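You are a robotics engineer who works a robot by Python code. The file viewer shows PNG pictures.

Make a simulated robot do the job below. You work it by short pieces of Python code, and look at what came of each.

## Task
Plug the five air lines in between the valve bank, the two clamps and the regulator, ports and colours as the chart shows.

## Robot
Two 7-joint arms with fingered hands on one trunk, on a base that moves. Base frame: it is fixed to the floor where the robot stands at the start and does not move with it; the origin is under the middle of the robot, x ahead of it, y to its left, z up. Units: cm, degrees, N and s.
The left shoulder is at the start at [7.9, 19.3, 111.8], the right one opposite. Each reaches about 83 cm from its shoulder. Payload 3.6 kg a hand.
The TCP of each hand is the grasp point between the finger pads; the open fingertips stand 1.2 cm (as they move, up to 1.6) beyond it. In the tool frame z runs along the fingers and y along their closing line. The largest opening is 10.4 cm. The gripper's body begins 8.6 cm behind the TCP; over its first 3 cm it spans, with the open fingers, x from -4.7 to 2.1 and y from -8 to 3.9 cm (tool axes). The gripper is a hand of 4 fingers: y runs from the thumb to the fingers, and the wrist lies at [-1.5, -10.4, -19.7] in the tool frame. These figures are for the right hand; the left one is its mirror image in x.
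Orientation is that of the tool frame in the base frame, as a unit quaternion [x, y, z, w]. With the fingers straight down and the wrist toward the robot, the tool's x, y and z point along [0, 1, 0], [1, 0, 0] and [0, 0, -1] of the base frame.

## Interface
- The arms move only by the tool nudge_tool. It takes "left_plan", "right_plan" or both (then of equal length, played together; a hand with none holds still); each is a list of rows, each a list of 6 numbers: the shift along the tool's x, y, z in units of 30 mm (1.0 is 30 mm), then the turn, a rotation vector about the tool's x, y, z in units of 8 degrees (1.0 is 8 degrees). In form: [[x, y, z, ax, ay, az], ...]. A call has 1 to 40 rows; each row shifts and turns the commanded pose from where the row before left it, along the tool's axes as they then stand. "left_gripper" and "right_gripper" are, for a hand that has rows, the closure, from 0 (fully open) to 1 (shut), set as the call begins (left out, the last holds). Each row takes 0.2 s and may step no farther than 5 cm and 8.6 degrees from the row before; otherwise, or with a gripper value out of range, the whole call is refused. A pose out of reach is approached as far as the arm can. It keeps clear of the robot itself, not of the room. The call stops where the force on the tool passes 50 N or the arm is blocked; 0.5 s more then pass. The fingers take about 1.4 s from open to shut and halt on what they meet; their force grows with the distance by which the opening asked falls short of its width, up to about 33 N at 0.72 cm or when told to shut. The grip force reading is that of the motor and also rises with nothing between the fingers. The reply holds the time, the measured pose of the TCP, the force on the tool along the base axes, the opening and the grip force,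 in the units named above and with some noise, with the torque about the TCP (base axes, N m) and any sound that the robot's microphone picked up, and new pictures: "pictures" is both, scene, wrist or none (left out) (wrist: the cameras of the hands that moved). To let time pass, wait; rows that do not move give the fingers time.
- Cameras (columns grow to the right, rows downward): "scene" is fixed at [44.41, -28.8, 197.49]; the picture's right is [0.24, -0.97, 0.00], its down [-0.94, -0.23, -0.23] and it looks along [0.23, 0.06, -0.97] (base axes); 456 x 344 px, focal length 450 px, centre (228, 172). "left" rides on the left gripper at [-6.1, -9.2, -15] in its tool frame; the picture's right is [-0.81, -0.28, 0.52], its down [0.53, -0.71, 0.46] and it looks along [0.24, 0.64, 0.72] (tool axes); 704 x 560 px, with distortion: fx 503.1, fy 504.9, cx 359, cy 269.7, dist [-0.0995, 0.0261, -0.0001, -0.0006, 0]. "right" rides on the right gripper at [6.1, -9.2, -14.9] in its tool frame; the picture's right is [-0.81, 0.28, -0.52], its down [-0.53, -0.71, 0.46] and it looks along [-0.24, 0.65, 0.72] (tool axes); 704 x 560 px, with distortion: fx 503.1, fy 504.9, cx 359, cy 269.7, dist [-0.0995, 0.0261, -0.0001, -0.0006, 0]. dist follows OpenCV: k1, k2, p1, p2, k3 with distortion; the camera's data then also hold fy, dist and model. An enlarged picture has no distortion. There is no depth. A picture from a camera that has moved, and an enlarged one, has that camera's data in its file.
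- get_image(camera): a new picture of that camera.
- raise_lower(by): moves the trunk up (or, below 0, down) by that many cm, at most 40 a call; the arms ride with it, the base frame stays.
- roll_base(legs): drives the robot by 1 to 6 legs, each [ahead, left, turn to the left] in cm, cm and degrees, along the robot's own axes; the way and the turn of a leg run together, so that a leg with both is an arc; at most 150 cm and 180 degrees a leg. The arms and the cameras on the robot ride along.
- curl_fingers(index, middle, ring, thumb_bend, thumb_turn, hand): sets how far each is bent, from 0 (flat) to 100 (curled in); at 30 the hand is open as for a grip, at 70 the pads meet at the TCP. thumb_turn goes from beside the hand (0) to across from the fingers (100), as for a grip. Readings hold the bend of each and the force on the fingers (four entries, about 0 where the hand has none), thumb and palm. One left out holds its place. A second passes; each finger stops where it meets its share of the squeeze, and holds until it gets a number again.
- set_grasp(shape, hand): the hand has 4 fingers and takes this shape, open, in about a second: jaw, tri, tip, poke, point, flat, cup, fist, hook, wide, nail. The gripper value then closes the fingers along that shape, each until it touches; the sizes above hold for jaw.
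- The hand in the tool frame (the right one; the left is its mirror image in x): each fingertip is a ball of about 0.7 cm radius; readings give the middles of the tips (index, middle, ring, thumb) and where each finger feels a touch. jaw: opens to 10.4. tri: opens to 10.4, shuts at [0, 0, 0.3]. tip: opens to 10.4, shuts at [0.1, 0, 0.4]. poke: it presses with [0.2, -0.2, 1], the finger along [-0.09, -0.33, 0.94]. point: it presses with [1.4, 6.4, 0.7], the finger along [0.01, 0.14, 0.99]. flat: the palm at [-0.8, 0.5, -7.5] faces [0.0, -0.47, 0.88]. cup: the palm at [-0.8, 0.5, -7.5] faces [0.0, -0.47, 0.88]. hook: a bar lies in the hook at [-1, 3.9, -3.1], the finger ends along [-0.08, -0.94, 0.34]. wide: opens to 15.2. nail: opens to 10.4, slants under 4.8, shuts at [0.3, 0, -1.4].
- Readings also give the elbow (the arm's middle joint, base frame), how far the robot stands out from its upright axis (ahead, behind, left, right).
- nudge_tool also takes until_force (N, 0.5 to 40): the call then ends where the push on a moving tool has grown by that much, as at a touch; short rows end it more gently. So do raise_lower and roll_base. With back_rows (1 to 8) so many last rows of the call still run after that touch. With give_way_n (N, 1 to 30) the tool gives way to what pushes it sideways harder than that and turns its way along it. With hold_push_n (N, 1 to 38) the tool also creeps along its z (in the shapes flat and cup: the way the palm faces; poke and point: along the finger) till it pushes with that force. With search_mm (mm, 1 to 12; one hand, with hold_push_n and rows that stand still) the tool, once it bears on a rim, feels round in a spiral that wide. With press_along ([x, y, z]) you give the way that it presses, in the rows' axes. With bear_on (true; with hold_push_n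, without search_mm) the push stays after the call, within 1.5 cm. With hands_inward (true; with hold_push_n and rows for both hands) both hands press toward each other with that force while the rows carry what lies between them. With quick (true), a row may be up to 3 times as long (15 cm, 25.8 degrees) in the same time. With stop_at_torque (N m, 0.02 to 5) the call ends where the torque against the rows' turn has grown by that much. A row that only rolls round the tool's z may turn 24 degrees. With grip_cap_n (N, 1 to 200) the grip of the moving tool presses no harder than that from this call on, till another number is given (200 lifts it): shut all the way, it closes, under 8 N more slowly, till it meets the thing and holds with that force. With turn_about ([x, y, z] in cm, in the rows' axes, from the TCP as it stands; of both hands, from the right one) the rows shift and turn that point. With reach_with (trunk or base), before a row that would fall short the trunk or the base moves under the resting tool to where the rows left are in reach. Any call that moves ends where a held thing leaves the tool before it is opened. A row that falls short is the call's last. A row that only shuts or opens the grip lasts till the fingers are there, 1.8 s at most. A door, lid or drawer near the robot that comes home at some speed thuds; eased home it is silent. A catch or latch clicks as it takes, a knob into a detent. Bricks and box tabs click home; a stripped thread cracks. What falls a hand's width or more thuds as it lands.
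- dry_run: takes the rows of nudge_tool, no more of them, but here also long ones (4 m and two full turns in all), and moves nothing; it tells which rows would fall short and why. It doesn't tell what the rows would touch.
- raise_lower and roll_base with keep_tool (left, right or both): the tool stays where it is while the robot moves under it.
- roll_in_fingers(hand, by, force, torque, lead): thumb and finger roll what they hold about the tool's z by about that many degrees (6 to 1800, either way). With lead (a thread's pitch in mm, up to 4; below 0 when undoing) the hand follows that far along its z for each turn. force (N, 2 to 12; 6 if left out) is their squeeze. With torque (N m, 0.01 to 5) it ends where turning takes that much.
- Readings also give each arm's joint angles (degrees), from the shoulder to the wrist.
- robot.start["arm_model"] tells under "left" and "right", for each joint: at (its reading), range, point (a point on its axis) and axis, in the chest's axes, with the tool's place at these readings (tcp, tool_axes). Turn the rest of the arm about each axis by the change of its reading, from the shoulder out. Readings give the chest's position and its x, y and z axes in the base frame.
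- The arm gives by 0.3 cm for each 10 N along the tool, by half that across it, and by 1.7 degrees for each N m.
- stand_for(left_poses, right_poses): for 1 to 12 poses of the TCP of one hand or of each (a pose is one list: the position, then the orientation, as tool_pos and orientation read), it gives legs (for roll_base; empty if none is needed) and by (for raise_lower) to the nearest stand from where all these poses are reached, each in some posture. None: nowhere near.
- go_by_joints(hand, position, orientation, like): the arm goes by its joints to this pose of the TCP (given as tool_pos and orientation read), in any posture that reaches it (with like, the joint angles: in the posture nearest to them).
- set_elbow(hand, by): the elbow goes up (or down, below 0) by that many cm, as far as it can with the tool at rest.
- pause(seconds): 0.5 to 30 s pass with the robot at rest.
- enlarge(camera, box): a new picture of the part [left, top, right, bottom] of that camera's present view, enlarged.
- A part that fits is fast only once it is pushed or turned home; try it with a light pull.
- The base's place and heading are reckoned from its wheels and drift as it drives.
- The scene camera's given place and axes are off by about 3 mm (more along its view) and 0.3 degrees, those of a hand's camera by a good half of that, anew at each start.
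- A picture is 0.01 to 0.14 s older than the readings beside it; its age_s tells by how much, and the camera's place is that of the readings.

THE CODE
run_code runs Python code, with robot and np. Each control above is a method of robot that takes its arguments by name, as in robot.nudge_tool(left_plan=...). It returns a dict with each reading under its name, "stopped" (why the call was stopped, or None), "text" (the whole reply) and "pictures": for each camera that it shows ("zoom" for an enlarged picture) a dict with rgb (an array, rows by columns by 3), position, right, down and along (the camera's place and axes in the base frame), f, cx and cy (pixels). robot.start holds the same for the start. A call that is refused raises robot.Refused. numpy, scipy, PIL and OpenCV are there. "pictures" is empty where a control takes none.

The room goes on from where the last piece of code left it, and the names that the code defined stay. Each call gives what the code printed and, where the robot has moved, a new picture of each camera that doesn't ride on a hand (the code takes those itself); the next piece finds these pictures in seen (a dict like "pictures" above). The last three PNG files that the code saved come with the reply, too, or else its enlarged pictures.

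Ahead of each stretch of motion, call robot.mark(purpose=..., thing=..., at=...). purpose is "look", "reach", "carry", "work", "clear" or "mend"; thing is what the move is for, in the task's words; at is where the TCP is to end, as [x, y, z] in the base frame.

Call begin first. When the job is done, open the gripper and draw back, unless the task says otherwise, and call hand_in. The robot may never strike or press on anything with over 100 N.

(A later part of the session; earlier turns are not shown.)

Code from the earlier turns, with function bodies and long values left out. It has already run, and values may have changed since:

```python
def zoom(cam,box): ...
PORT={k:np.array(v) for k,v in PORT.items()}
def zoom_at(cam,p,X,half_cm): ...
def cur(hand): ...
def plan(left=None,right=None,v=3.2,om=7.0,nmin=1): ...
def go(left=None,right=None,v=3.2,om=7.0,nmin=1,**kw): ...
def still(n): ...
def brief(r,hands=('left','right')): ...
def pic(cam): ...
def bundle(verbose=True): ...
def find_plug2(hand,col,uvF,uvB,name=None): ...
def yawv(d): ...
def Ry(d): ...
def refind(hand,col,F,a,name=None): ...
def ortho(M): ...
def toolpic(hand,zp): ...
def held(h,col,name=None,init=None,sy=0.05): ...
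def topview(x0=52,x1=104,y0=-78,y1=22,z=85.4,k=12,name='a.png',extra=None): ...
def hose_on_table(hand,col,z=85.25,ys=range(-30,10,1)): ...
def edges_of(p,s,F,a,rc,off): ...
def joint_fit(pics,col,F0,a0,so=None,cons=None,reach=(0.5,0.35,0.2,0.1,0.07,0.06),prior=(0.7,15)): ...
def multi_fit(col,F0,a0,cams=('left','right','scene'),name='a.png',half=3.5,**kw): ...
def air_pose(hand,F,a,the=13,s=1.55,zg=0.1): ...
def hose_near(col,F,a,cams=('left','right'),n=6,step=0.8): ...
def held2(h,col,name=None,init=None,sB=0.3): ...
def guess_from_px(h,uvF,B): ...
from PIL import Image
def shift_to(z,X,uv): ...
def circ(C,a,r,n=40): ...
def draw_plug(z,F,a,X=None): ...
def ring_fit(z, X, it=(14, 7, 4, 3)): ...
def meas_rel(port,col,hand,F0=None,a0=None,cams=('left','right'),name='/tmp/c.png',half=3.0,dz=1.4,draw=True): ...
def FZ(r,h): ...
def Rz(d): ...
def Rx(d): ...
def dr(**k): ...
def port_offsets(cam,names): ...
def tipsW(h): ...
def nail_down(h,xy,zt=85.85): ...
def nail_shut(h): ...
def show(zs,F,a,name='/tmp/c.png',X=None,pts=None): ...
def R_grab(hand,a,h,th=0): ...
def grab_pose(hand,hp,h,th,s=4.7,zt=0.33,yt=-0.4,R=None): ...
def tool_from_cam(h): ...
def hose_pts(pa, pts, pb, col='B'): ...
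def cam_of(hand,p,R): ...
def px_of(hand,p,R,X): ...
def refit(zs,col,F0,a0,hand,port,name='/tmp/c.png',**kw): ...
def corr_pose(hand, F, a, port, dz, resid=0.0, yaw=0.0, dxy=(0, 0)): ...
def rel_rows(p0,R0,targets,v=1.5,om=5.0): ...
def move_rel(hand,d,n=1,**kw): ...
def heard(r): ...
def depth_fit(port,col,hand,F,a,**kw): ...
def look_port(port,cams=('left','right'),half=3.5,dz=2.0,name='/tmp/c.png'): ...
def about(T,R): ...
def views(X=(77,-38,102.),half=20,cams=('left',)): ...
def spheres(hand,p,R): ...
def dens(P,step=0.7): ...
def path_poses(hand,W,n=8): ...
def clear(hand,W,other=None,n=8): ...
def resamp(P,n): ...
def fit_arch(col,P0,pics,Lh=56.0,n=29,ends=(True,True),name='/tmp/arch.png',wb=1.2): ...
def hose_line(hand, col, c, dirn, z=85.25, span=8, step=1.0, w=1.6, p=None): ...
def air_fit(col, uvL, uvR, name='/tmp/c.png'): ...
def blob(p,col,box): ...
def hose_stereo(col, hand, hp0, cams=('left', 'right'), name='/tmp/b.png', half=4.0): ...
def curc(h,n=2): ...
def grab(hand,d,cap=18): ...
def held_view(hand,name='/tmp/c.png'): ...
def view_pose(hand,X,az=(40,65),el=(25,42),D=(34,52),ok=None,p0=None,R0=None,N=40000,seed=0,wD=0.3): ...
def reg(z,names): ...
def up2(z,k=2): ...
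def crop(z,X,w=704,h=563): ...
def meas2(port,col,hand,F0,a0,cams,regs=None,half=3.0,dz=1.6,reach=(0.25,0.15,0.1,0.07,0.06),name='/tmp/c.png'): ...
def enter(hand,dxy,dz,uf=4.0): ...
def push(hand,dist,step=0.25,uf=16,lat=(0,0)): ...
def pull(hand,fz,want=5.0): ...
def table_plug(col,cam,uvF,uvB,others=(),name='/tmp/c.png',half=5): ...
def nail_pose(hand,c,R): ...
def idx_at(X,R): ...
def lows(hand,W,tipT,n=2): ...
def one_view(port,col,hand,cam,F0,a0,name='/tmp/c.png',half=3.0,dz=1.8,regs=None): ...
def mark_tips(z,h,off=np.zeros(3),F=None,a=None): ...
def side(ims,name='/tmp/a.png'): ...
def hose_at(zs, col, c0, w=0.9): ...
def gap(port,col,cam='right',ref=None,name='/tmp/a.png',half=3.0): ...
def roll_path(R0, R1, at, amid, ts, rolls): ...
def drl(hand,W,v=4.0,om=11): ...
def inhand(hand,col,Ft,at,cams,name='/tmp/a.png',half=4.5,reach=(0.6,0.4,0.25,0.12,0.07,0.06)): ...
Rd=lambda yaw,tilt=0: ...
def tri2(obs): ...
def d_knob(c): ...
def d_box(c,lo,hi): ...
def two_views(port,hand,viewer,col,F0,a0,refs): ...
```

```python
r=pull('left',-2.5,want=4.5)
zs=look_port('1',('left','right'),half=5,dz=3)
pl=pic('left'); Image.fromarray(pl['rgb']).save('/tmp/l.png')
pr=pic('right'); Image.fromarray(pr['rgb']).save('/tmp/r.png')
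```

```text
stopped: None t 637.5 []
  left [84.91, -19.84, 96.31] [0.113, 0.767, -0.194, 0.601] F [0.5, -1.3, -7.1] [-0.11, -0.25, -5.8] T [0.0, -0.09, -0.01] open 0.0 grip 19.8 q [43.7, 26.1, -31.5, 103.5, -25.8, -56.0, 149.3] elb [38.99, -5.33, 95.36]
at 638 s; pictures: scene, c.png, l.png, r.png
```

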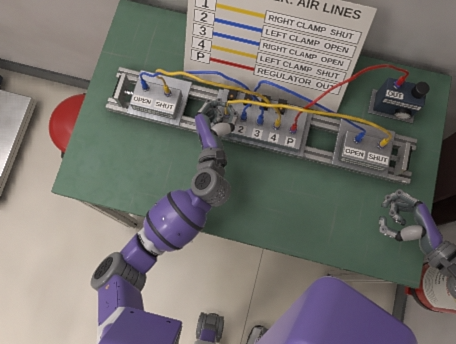

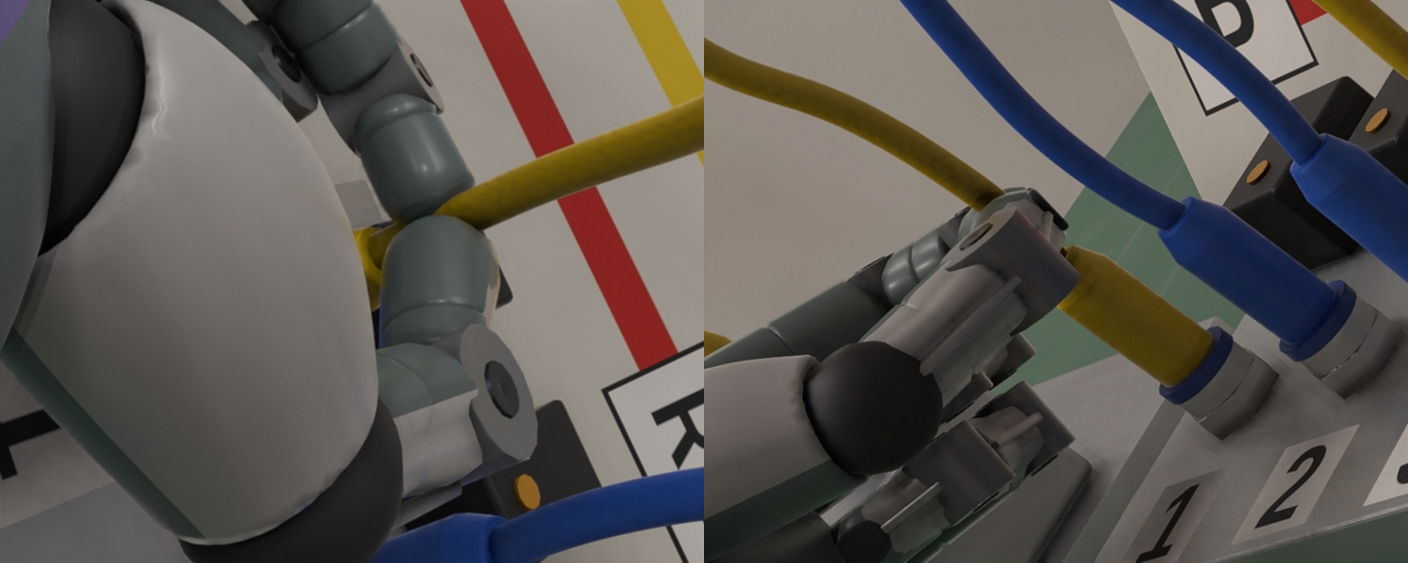

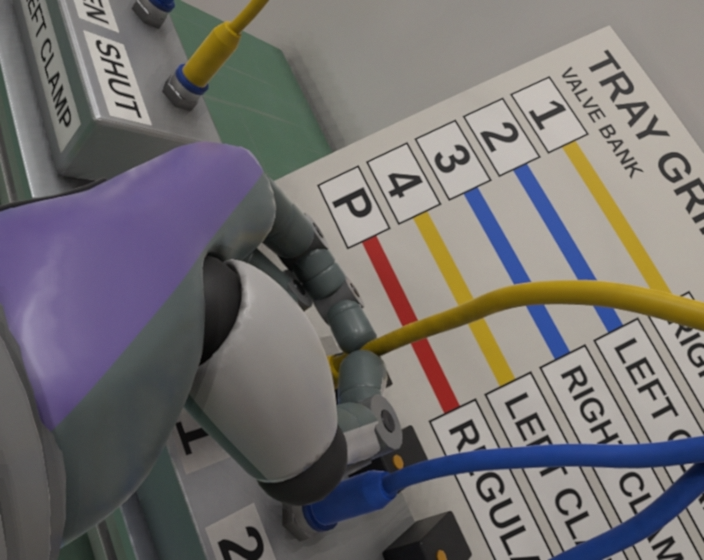

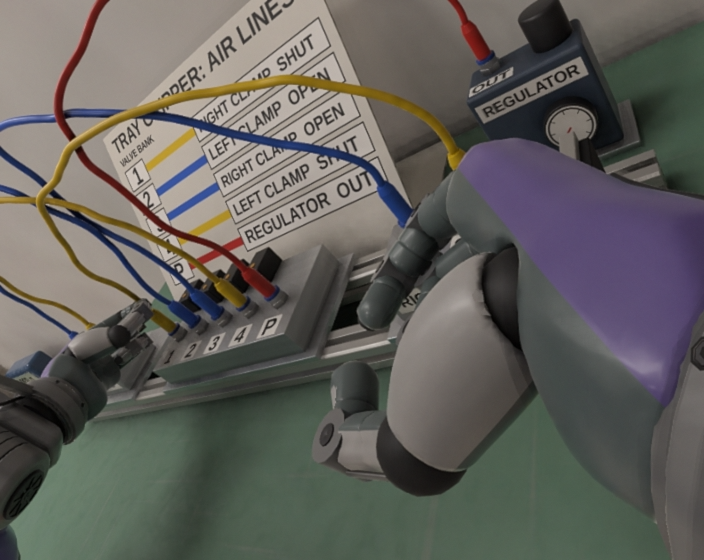

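```python
p,R=cur('left')
tgt=p-7.5*R[:,2]
robot.mark(purpose='clear',thing='yellow air line plug at valve bank port 1',at=[round(float(v),1) for v in tgt])
# ease the pull off while the fingers open
dn_=list(R.T@np.array([0,0,-0.25])/3)+[0,0,0]
r=robot.nudge_tool(left_plan=[dn_]+still(2),left_gripper=0.84); brief(r,('left',)); print(r['left_fingertips'],r['left_finger forces'])
zs=look_port('1',('left','right'),half=5,dz=3)
```

```text
stopped: None t 638.6 []
  left [84.8, -19.86, 96.22] [0.113, 0.768, -0.193, 0.6] F [0.4, 0.9, 0.0] [-0.11, -0.15, -1.08] T [-0.01, 0.01, 0.0] open 1.83 grip 0.1 q [43.7, 26.0, -31.4, 103.2, -25.9, -55.9, 149.3] elb [38.99, -5.33, 95.36]
[[-0.26, 1.61, -1.4], [1.0, -0.35, -4.76], [2.47, -0.77, -5.46], [-0.32, -1.67, -1.48]] [0.0, 0.1, 0.0, 0.0, 0.0, 0.0]
at 639 s; pictures: scene, c.png
```

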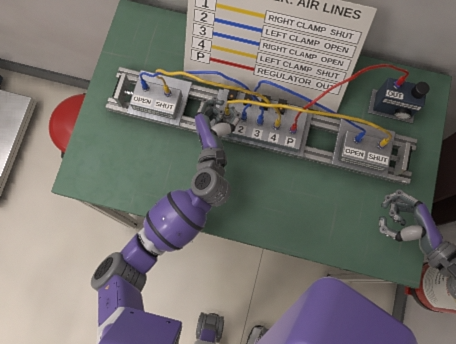

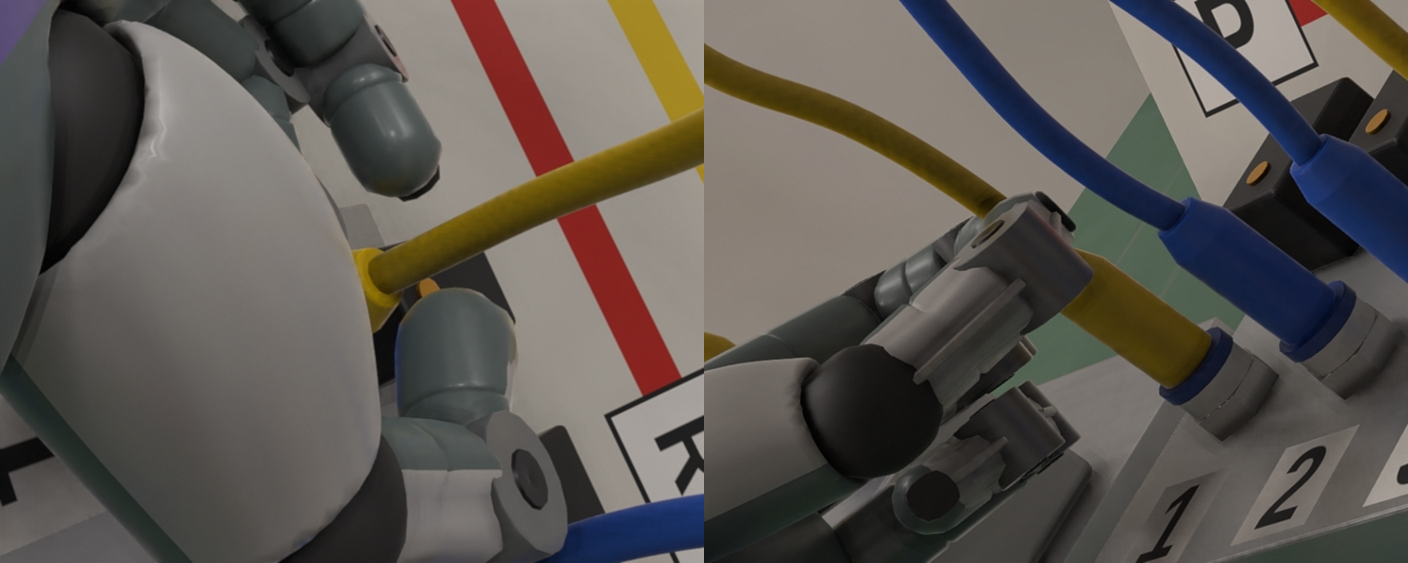

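```python
rows=[[0,0,-0.25,0,0,0]]*2+[[0,0,-0.5,0,0,0]]*4
d=robot.dry_run(left_plan=rows); print(d['text'])
r=robot.nudge_tool(left_plan=rows,until_force=3); brief(r,('left',)); print(r['left_finger forces'])
pl=pic('left'); Image.fromarray(pl['rgb']).save('/tmp/l.png')
pr=pic('right'); Image.fromarray(pr['rgb']).save('/tmp/r.png')
```

```text
every row is in reach
left fingertips at the last pose, as now bent (base frame): [[77.7, -14.6, 98.2], [73.6, -15.0, 98.0], [72.4, -15.0, 96.7], [76.3, -17.5, 98.7]]
stopped: None t 642.0 []
  left [78.28, -16.52, 97.74] [0.113, 0.768, -0.193, 0.6] F [0.9, -0.3, 0.7]  T [-0.03, -0.03, -0.02] open 1.8 grip 0.0 q [32.5, 34.9, -26.5, 119.4, -23.3, -59.8, 149.5] elb [33.42, -1.03, 95.65]
[0.1, 0.0, 0.1, 0.0, 0.0, 0.0]
at 642 s; pictures: scene, l.png, r.png
```

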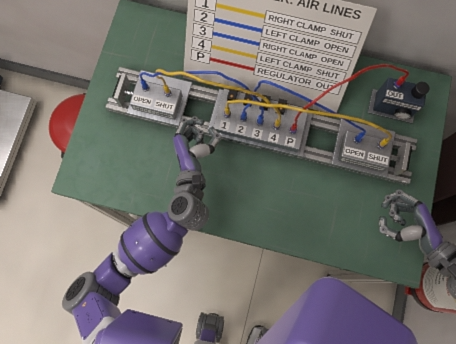

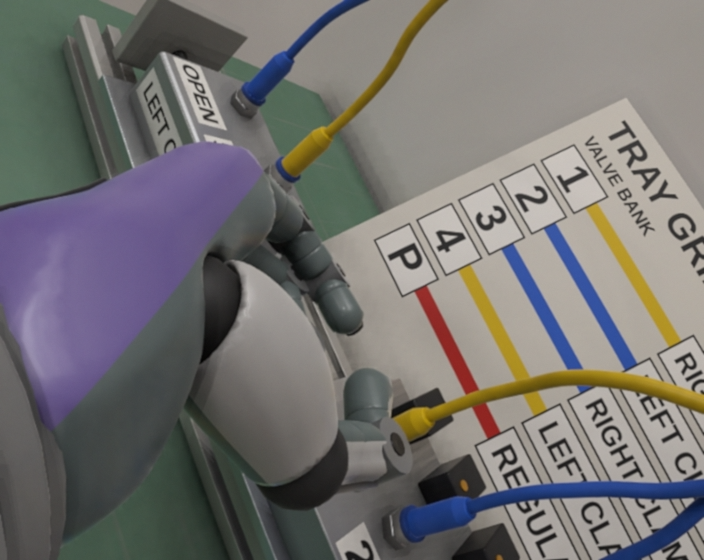

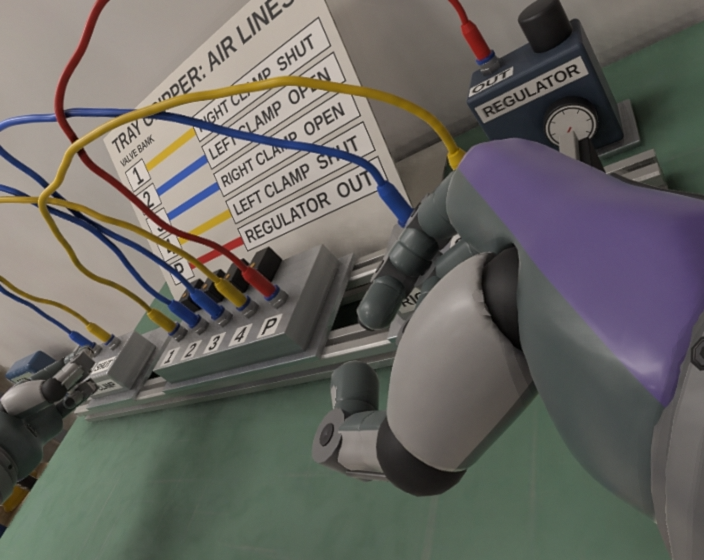

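```python
pr=pic('right'); pl=pic('left'); ps=pic('scene')
def tile(zs,name,cols=3,w=470):
    ims=[Image.fromarray(z['rgb']) for z in zs]
    ims=[i.resize((w,int(i.size[1]*w/i.size[0]))) for i in ims]
    h=max(i.size[1] for i in ims); n=len(ims); rws=(n+cols-1)//cols
    W=Image.new('RGB',(cols*w,rws*h))
    for k,i in enumerate(ims): W.paste(i,((k%cols)*w,(k//cols)*h))
    W.save(name)
zs=[zoom_at('right',pr,PORT[k]+[0,0,1.0],3.0) for k in ('1','2','3','4','P','REG')]
tile(zs,'/tmp/a.png')
zs=[zoom_at('left',pl,PORT[k]+[0,0,1.0],3.0) for k in ('LO','LS','2')]+[zoom_at('right',pr,PORT[k]+[0,0,1.0],3.5) for k in ('LO','LS','RO')]
tile(zs,'/tmp/b.png')
z=zoom('scene',[90,20,440,200]) if False else None
zs=[zoom_at('scene',ps,PORT[k]+[0,0,1.5],5) for k in ('LS','3','RS')]
tile(zs,'/tmp/c.png')
```

```text
at 642 s; pictures: a.png, b.png, c.png
```

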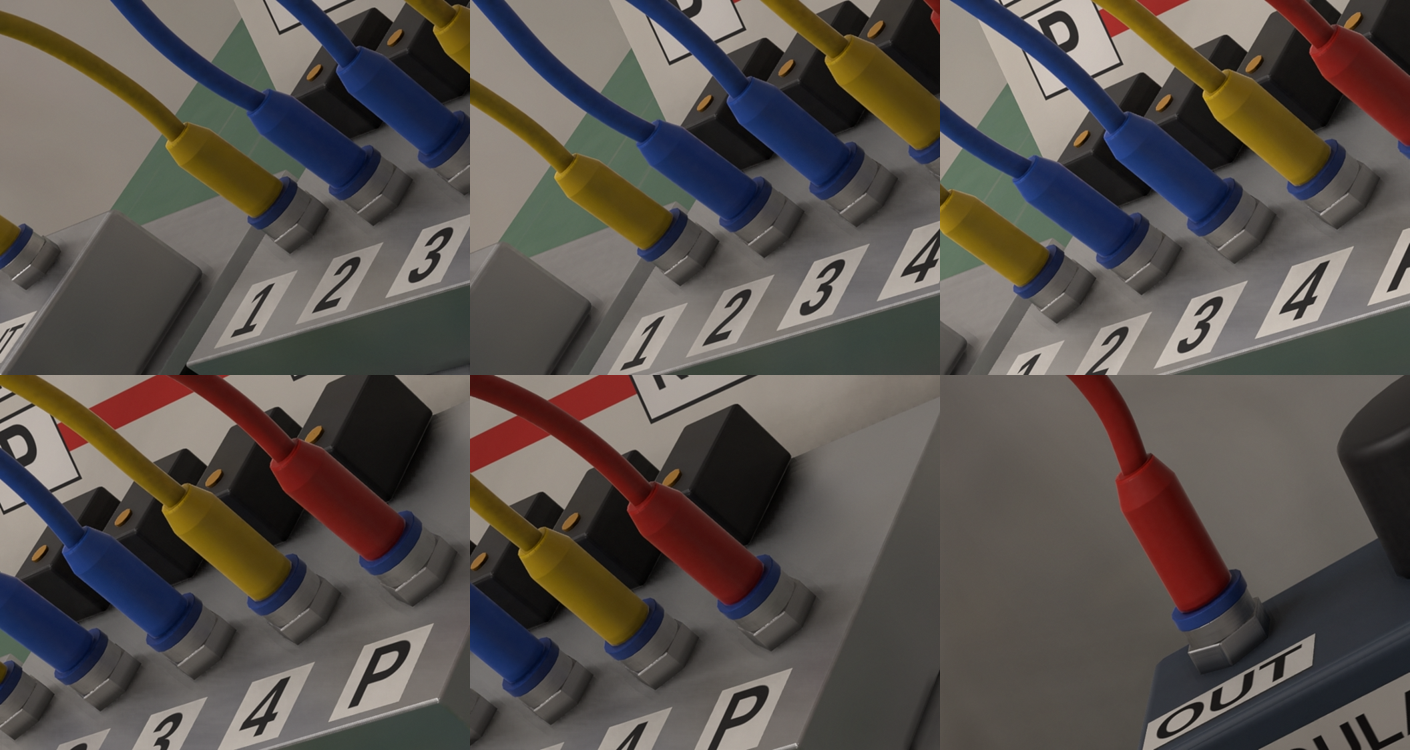

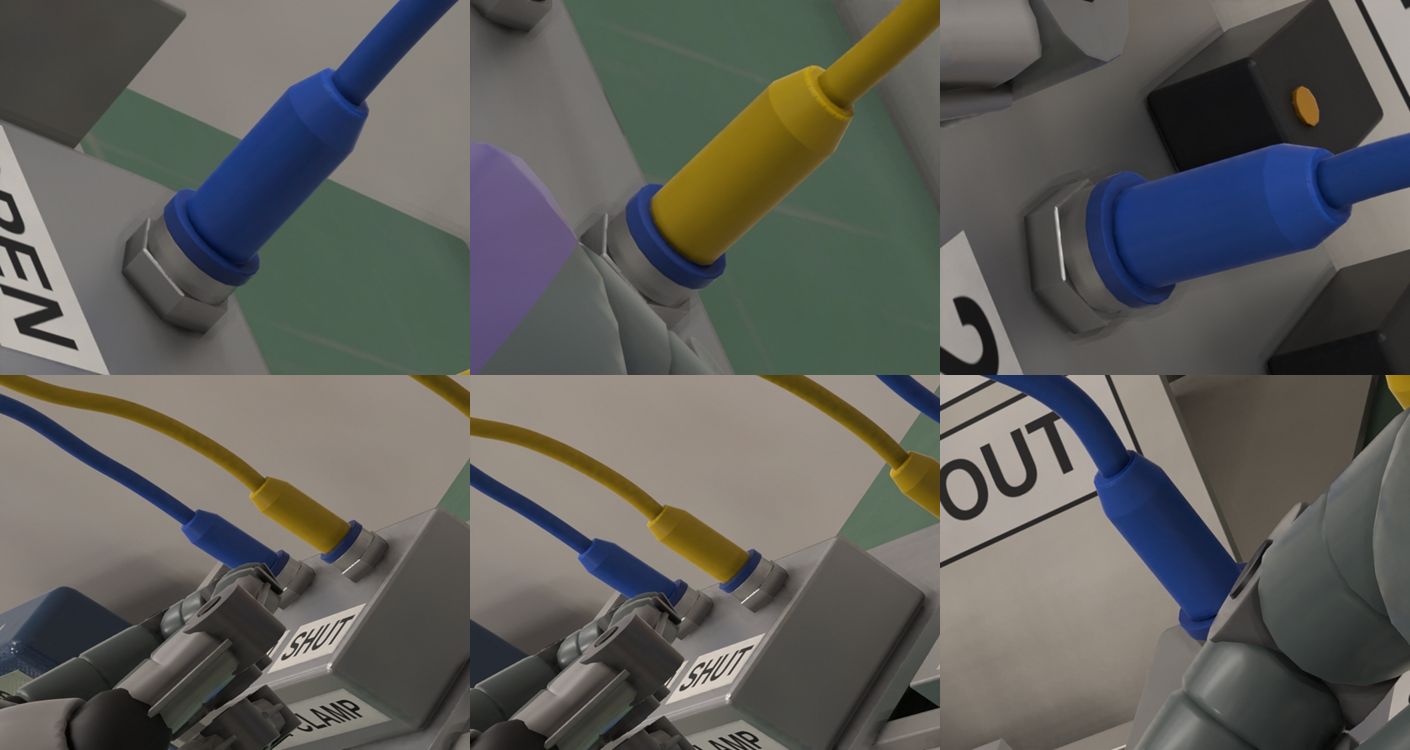

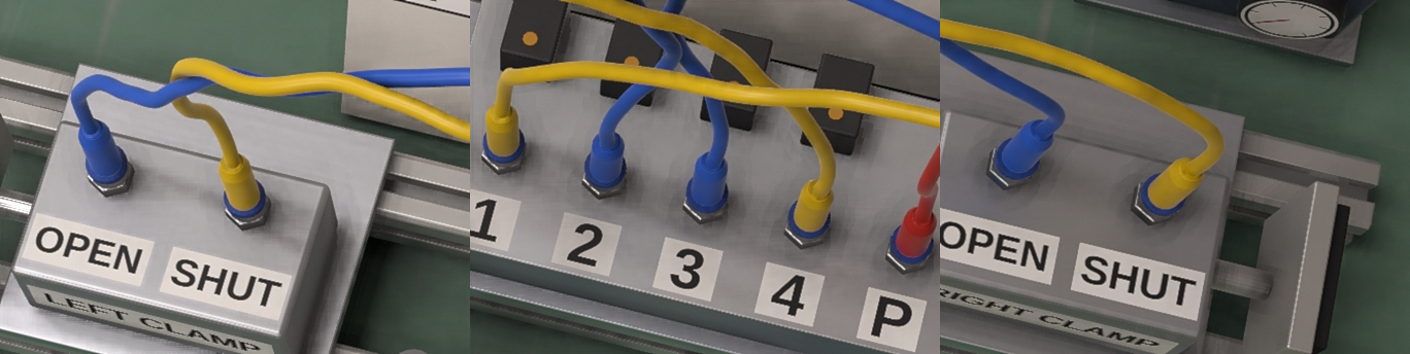

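```python
z1=robot.enlarge(camera='scene',box=[130,40,330,150])['pictures']['zoom']
Image.fromarray(z1['rgb']).resize((1400,int(1400*z1['rgb'].shape[0]/z1['rgb'].shape[1])),Image.LANCZOS).save('/tmp/a.png')
z2=robot.enlarge(camera='right',box=[0,80,310,340])['pictures']['zoom']
Image.fromarray(z2['rgb']).resize((1200,int(1200*z2['rgb'].shape[0]/z2['rgb'].shape[1])),Image.LANCZOS).save('/tmp/b.png')
z3=robot.enlarge(camera='scene',box=[222,65,292,135])['pictures']['zoom']
Image.fromarray(z3['rgb']).resize((1000,int(1000*z3['rgb'].shape[0]/z3['rgb'].shape[1])),Image.LANCZOS).save('/tmp/c.png')
```

```text
at 642 s; pictures: a.png, b.png, c.png
```

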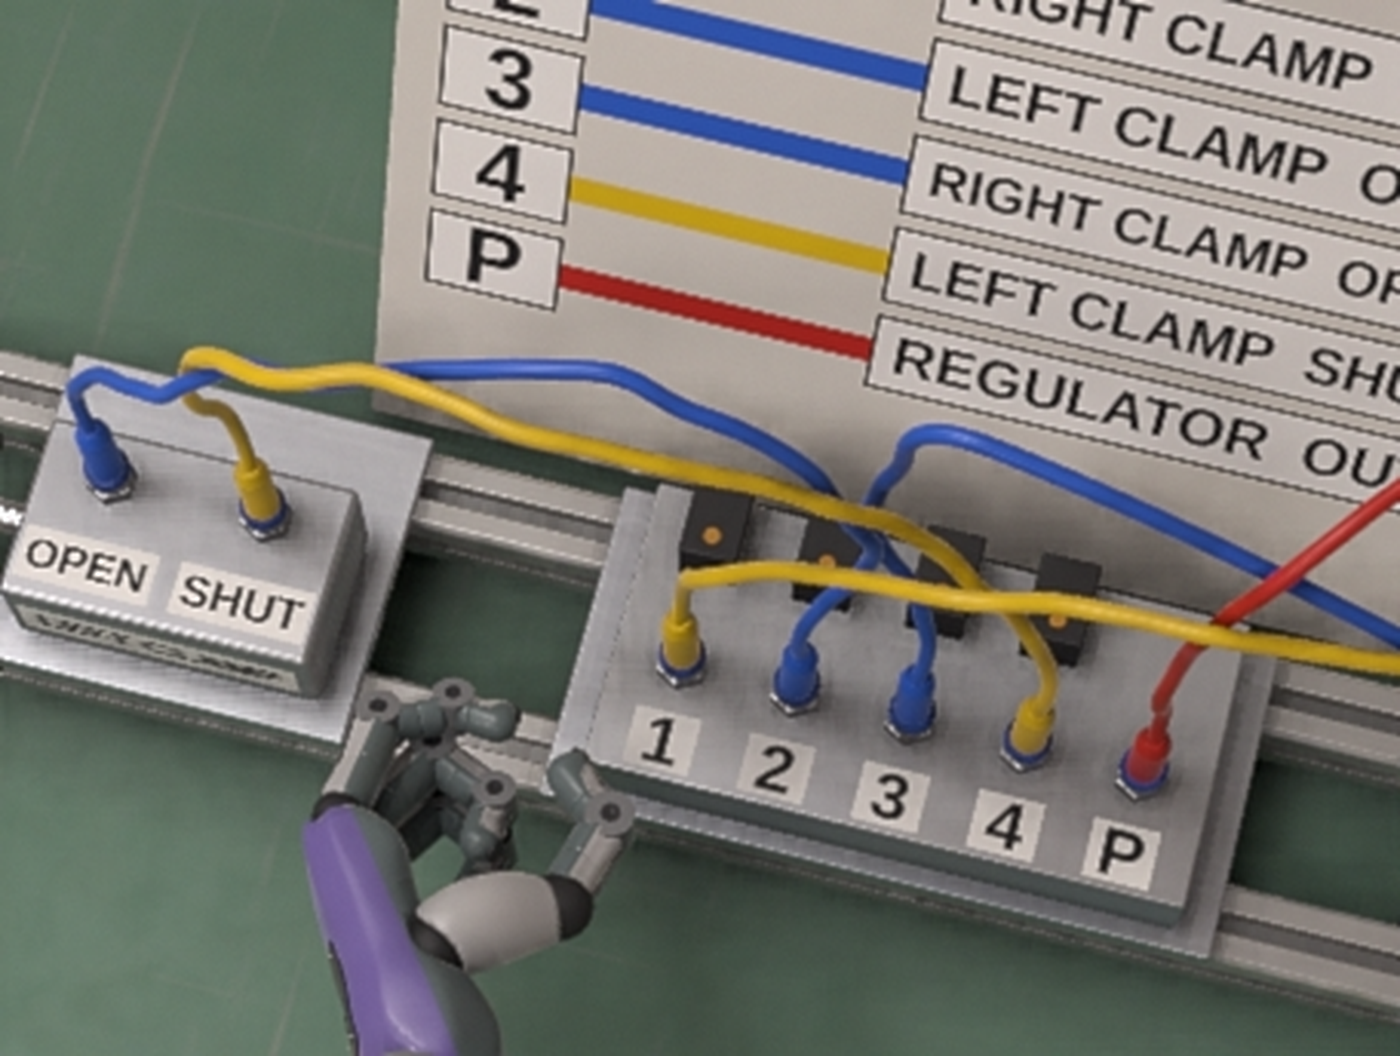

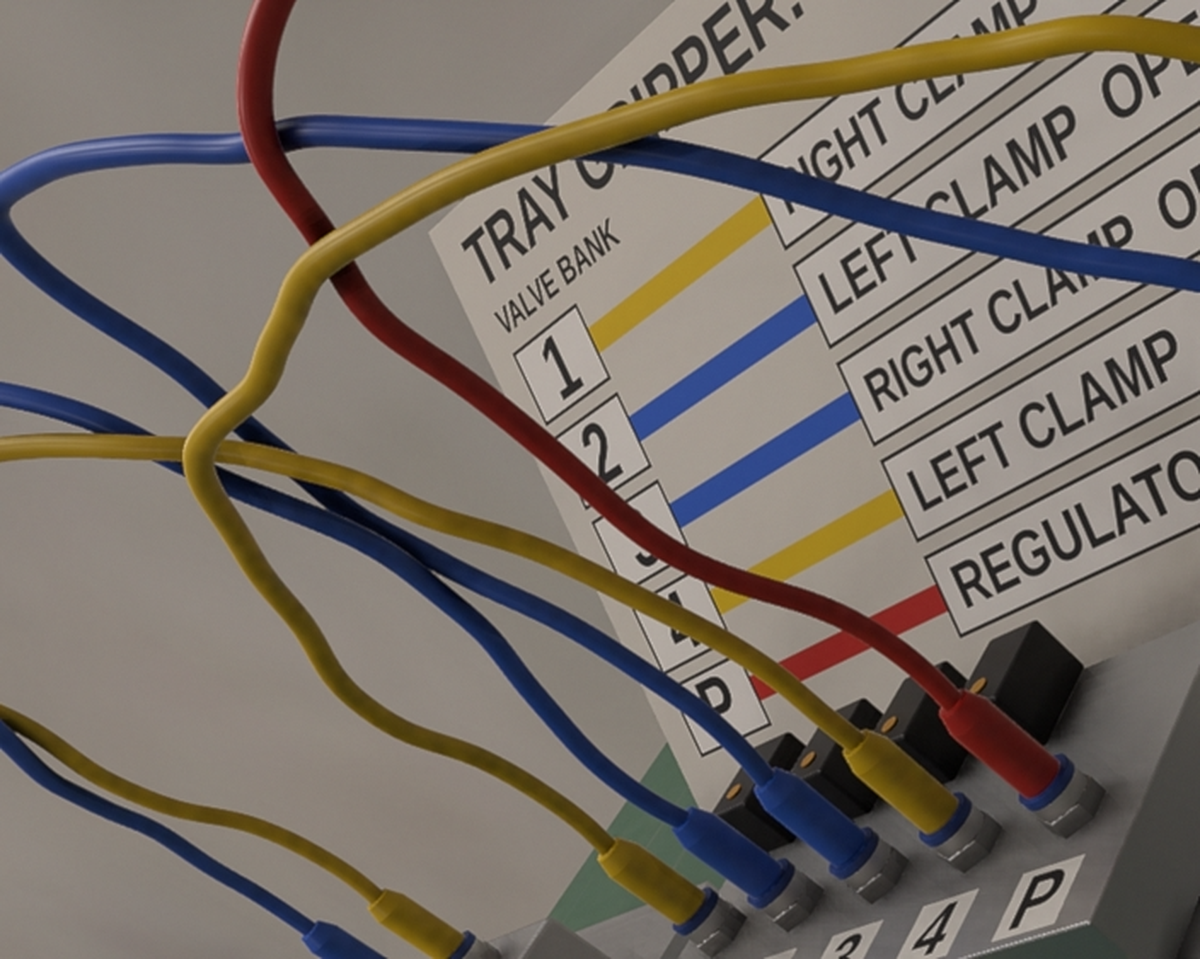

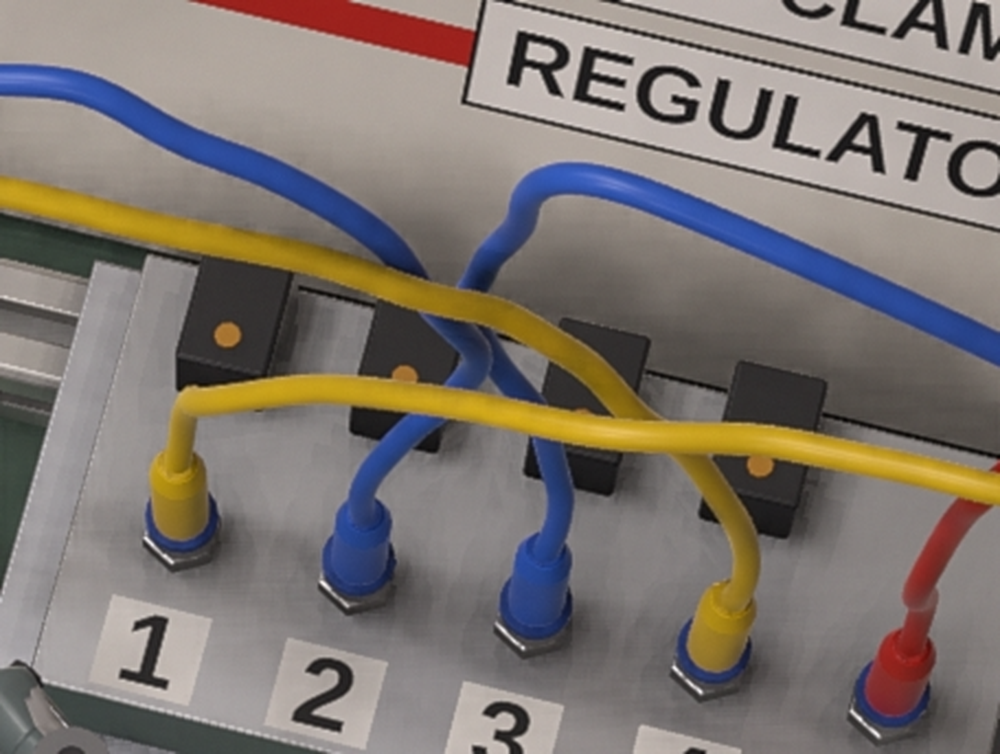

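```python
print({k:np.round(v,1) for k,v in PORT.items()})
pL,RL=cur('left'); pR,RR=cur('right')
from scipy.spatial.transform import Rotation as Rot
def campred(p,R,X):
    c=p+R@np.array([6.1,-9.2,-14.9]); d=X-c
    r_=R@np.array([-0.81,0.28,-0.52]); dn2=R@np.array([-0.53,-0.71,0.46]); al=R@np.array([-0.24,0.65,0.72])
    return np.round([359+503*(d@r_)/(d@al),270+505*(d@dn2)/(d@al)])
for dp in ([0,0,0],[-7,0,0],[-8,-2,0],[-8,-2,-2],[-10,-3,0]):
    print(dp,[campred(pR+np.array(dp),RR,PORT[k]) for k in ('RO','RS','REG')])
```

```text
{'1': array([ 83.7, -19.2,  92.7]), '2': array([ 83.7, -23.4,  92.7]), '3': array([ 83.6, -27.6,  92.7]), '4': array([ 83.5, -31.8,  92.7]), 'P': array([ 83.5, -36. ,  92.7]), 'LO': array([85.3,  2.3, 93.9]), 'LS': array([85.2, -3.5, 93.9]), 'RO': array([ 84.4, -51.8,  93.9]), 'RS': array([ 84.3, -57.5,  93.9]), 'REG': array([ 99.6, -58.3,  96.3])}
[0, 0, 0] [array([408., 221.]), array([480., 191.]), array([489.,  55.])]
[-7, 0, 0] [array([423., 165.]), array([488., 134.]), array([494.,  22.])]
[-8, -2, 0] [array([405., 168.]), array([465., 139.]), array([475.,  30.])]
[-8, -2, -2] [array([392., 150.]), array([452., 119.]), array([465.,  11.])]
[-10, -3, 0] [array([400., 160.]), array([457., 131.]), array([468.,  28.])]
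at 642 s; pictures: none, as the robot has not moved
```

```python
L=[(pL+np.array([-3.5,3.5,2.0]),RL),(np.array([70.0,0.5,101.5]),RL)]
Rr=[(pR+np.array([-8,0,-2.0]),RR)]
pl_=plan(L,Rr,3.0,7.0,1); print({k:len(v) for k,v in pl_.items()})
d=robot.dry_run(**pl_); print(d['text'])
print({k:v for k,v in r.items() if 'elbow' in k or 'joint' in k})
```

```text
{'left_plan': 10, 'right_plan': 10}
every row is in reach
left fingertips at the last pose, as now bent (base frame): [[69.5, 2.5, 101.9], [65.4, 2.1, 101.8], [64.2, 2.0, 100.4], [68.1, -0.4, 102.5]]
right fingertips at the last pose, as now bent (base frame): [[59.9, -58.7, 99.0], [57.8, -62.1, 99.0], [57.4, -63.4, 97.7], [56.7, -58.7, 99.0]]
{'left_joint angles': [32.5, 34.9, -26.5, 119.4, -23.3, -59.8, 149.5], 'left_elbow': [33.42, -1.03, 95.65], 'right_joint angles': [37.8, 80.4, -38.0, 112.0, -15.0, 19.7, 159.5], 'right_elbow': [29.99, -86.64, 115.28], "left joints allow a turn about the tool's z of": [220.0, -120.0]}
at 642 s; pictures: scene
```

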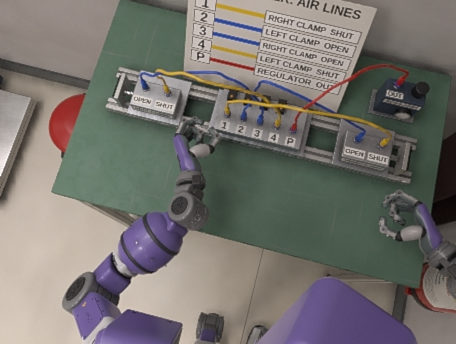

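```python
robot.mark(purpose='clear',thing='the five plugged air lines',at=[70.0,0.5,101.5])
r=go(left=L,right=Rr,v=3.0,left_gripper=0.0,right_gripper=0.0)
pr=pic('right'); pl=pic('left'); ps=pic('scene')
Image.fromarray(pr['rgb']).save('/tmp/r.png')
zs=[zoom_at('right',pr,PORT[k]+[0,0,1.0],3.0) for k in ('RO','RS','1','3','P','LS')]
tile(zs,'/tmp/a.png')
z1=robot.enlarge(camera='scene',box=[90,0,456,230])['pictures']['zoom']
Image.fromarray(z1['rgb']).resize((1400,int(1400*z1['rgb'].shape[0]/z1['rgb'].shape[1])),Image.LANCZOS).save('/tmp/b.png')
```

```text
stopped: None t 644.4 []
  left [69.94, 0.39, 101.77] [0.113, 0.768, -0.193, 0.6] F [-0.1, 0.5, -0.4]  T [-0.03, 0.01, 0.0] open 10.13 grip 0.1 q [-4.9, 51.0, 17.6, 128.3, 0.1, -39.2, 145.7] elb [20.26, 7.49, 103.58]
  right [58.27, -57.38, 98.22] [0.592, 0.561, 0.413, -0.405] F [-0.2, -0.5, 0.4]  T [0.02, 0.01, 0.0] open 9.75 grip 0.0 q [9.0, 96.9, -30.0, 122.6, 46.5, 26.5, 95.8] elb [29.09, -87.4, 122.74]
   left err [-0.06 -0.11  0.27] 0.0 rows 10
   right err [-0.13 -0.01  0.04] 0.16 rows 10
at 646 s; pictures: scene, r.png, a.png, b.png
```

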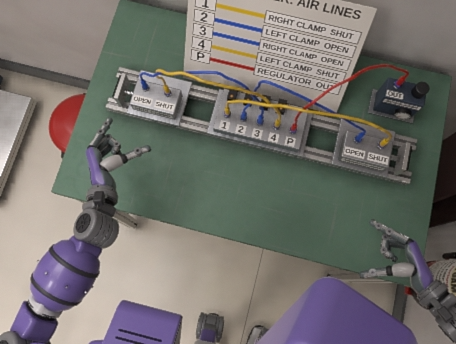

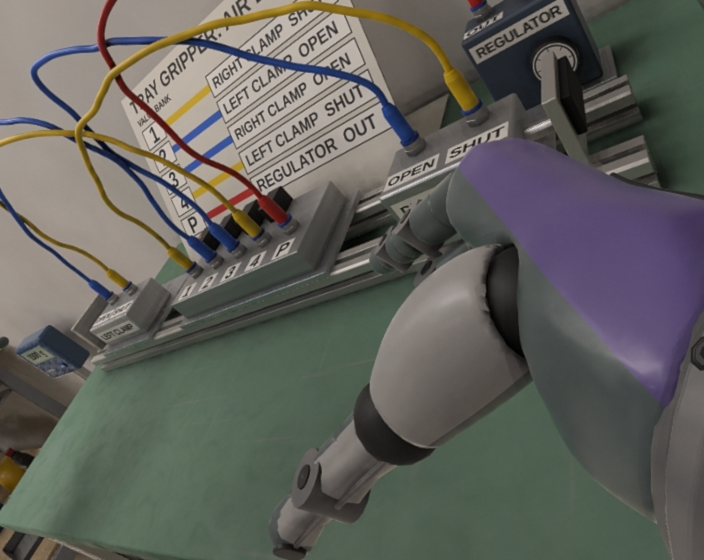

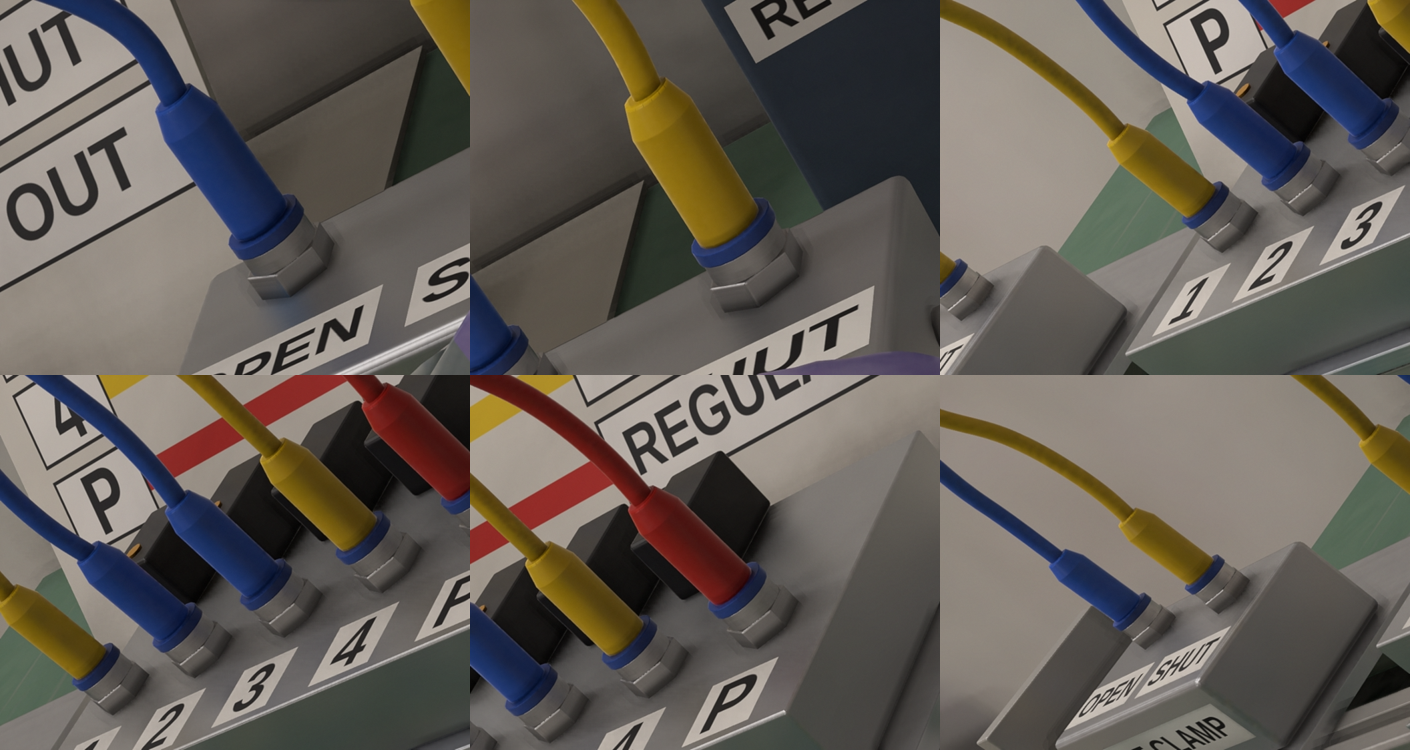

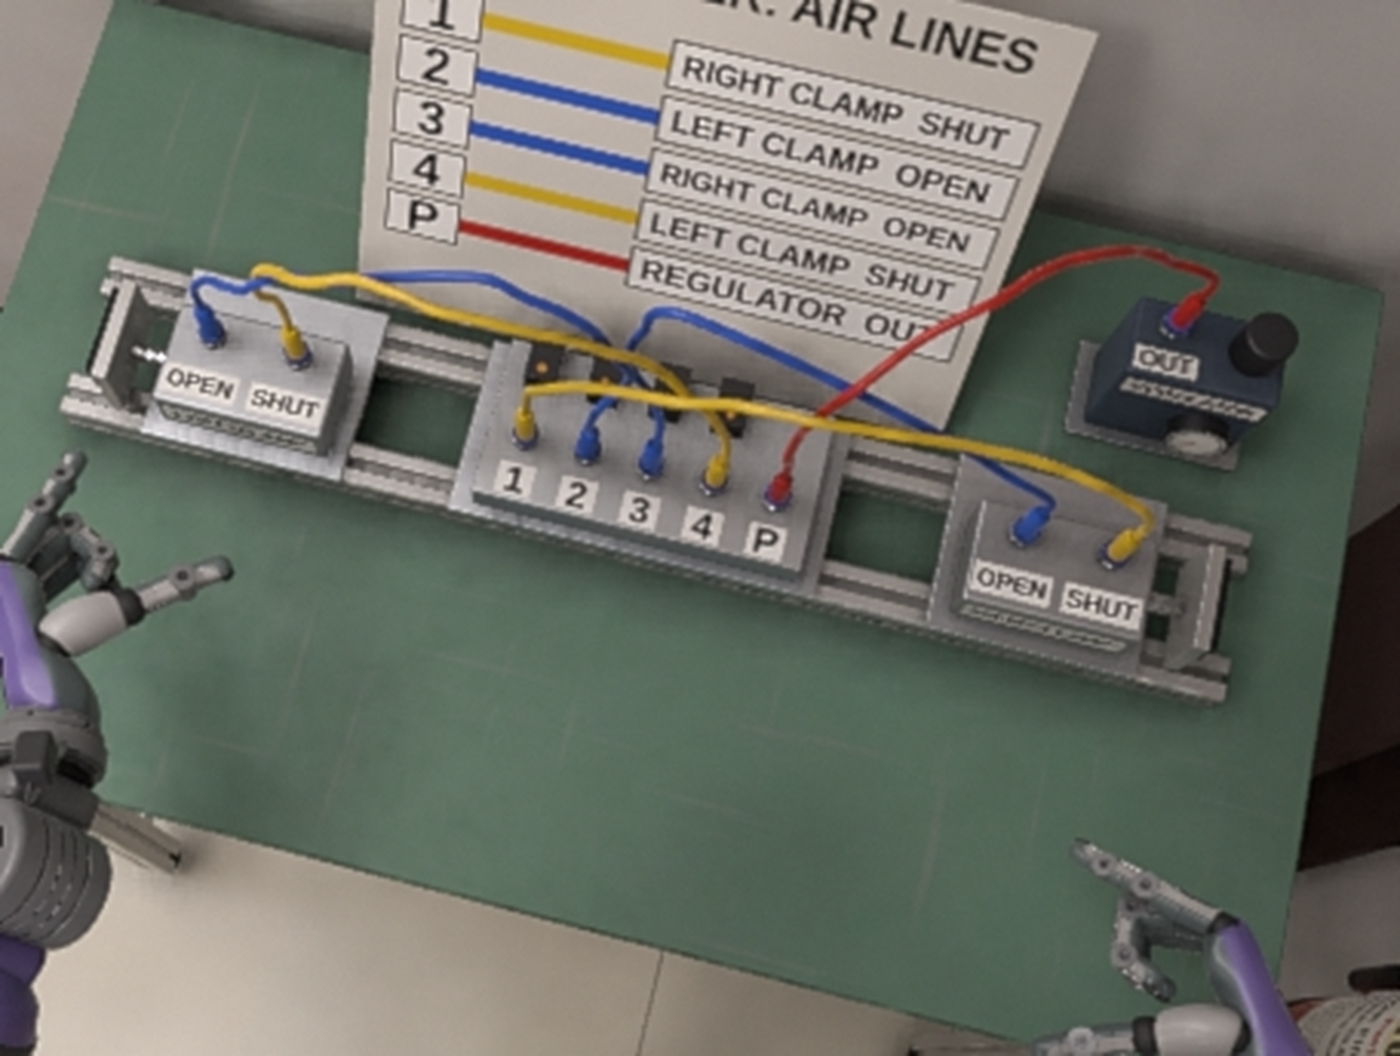

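Request:
hand_in()

```text
Handed in.
```

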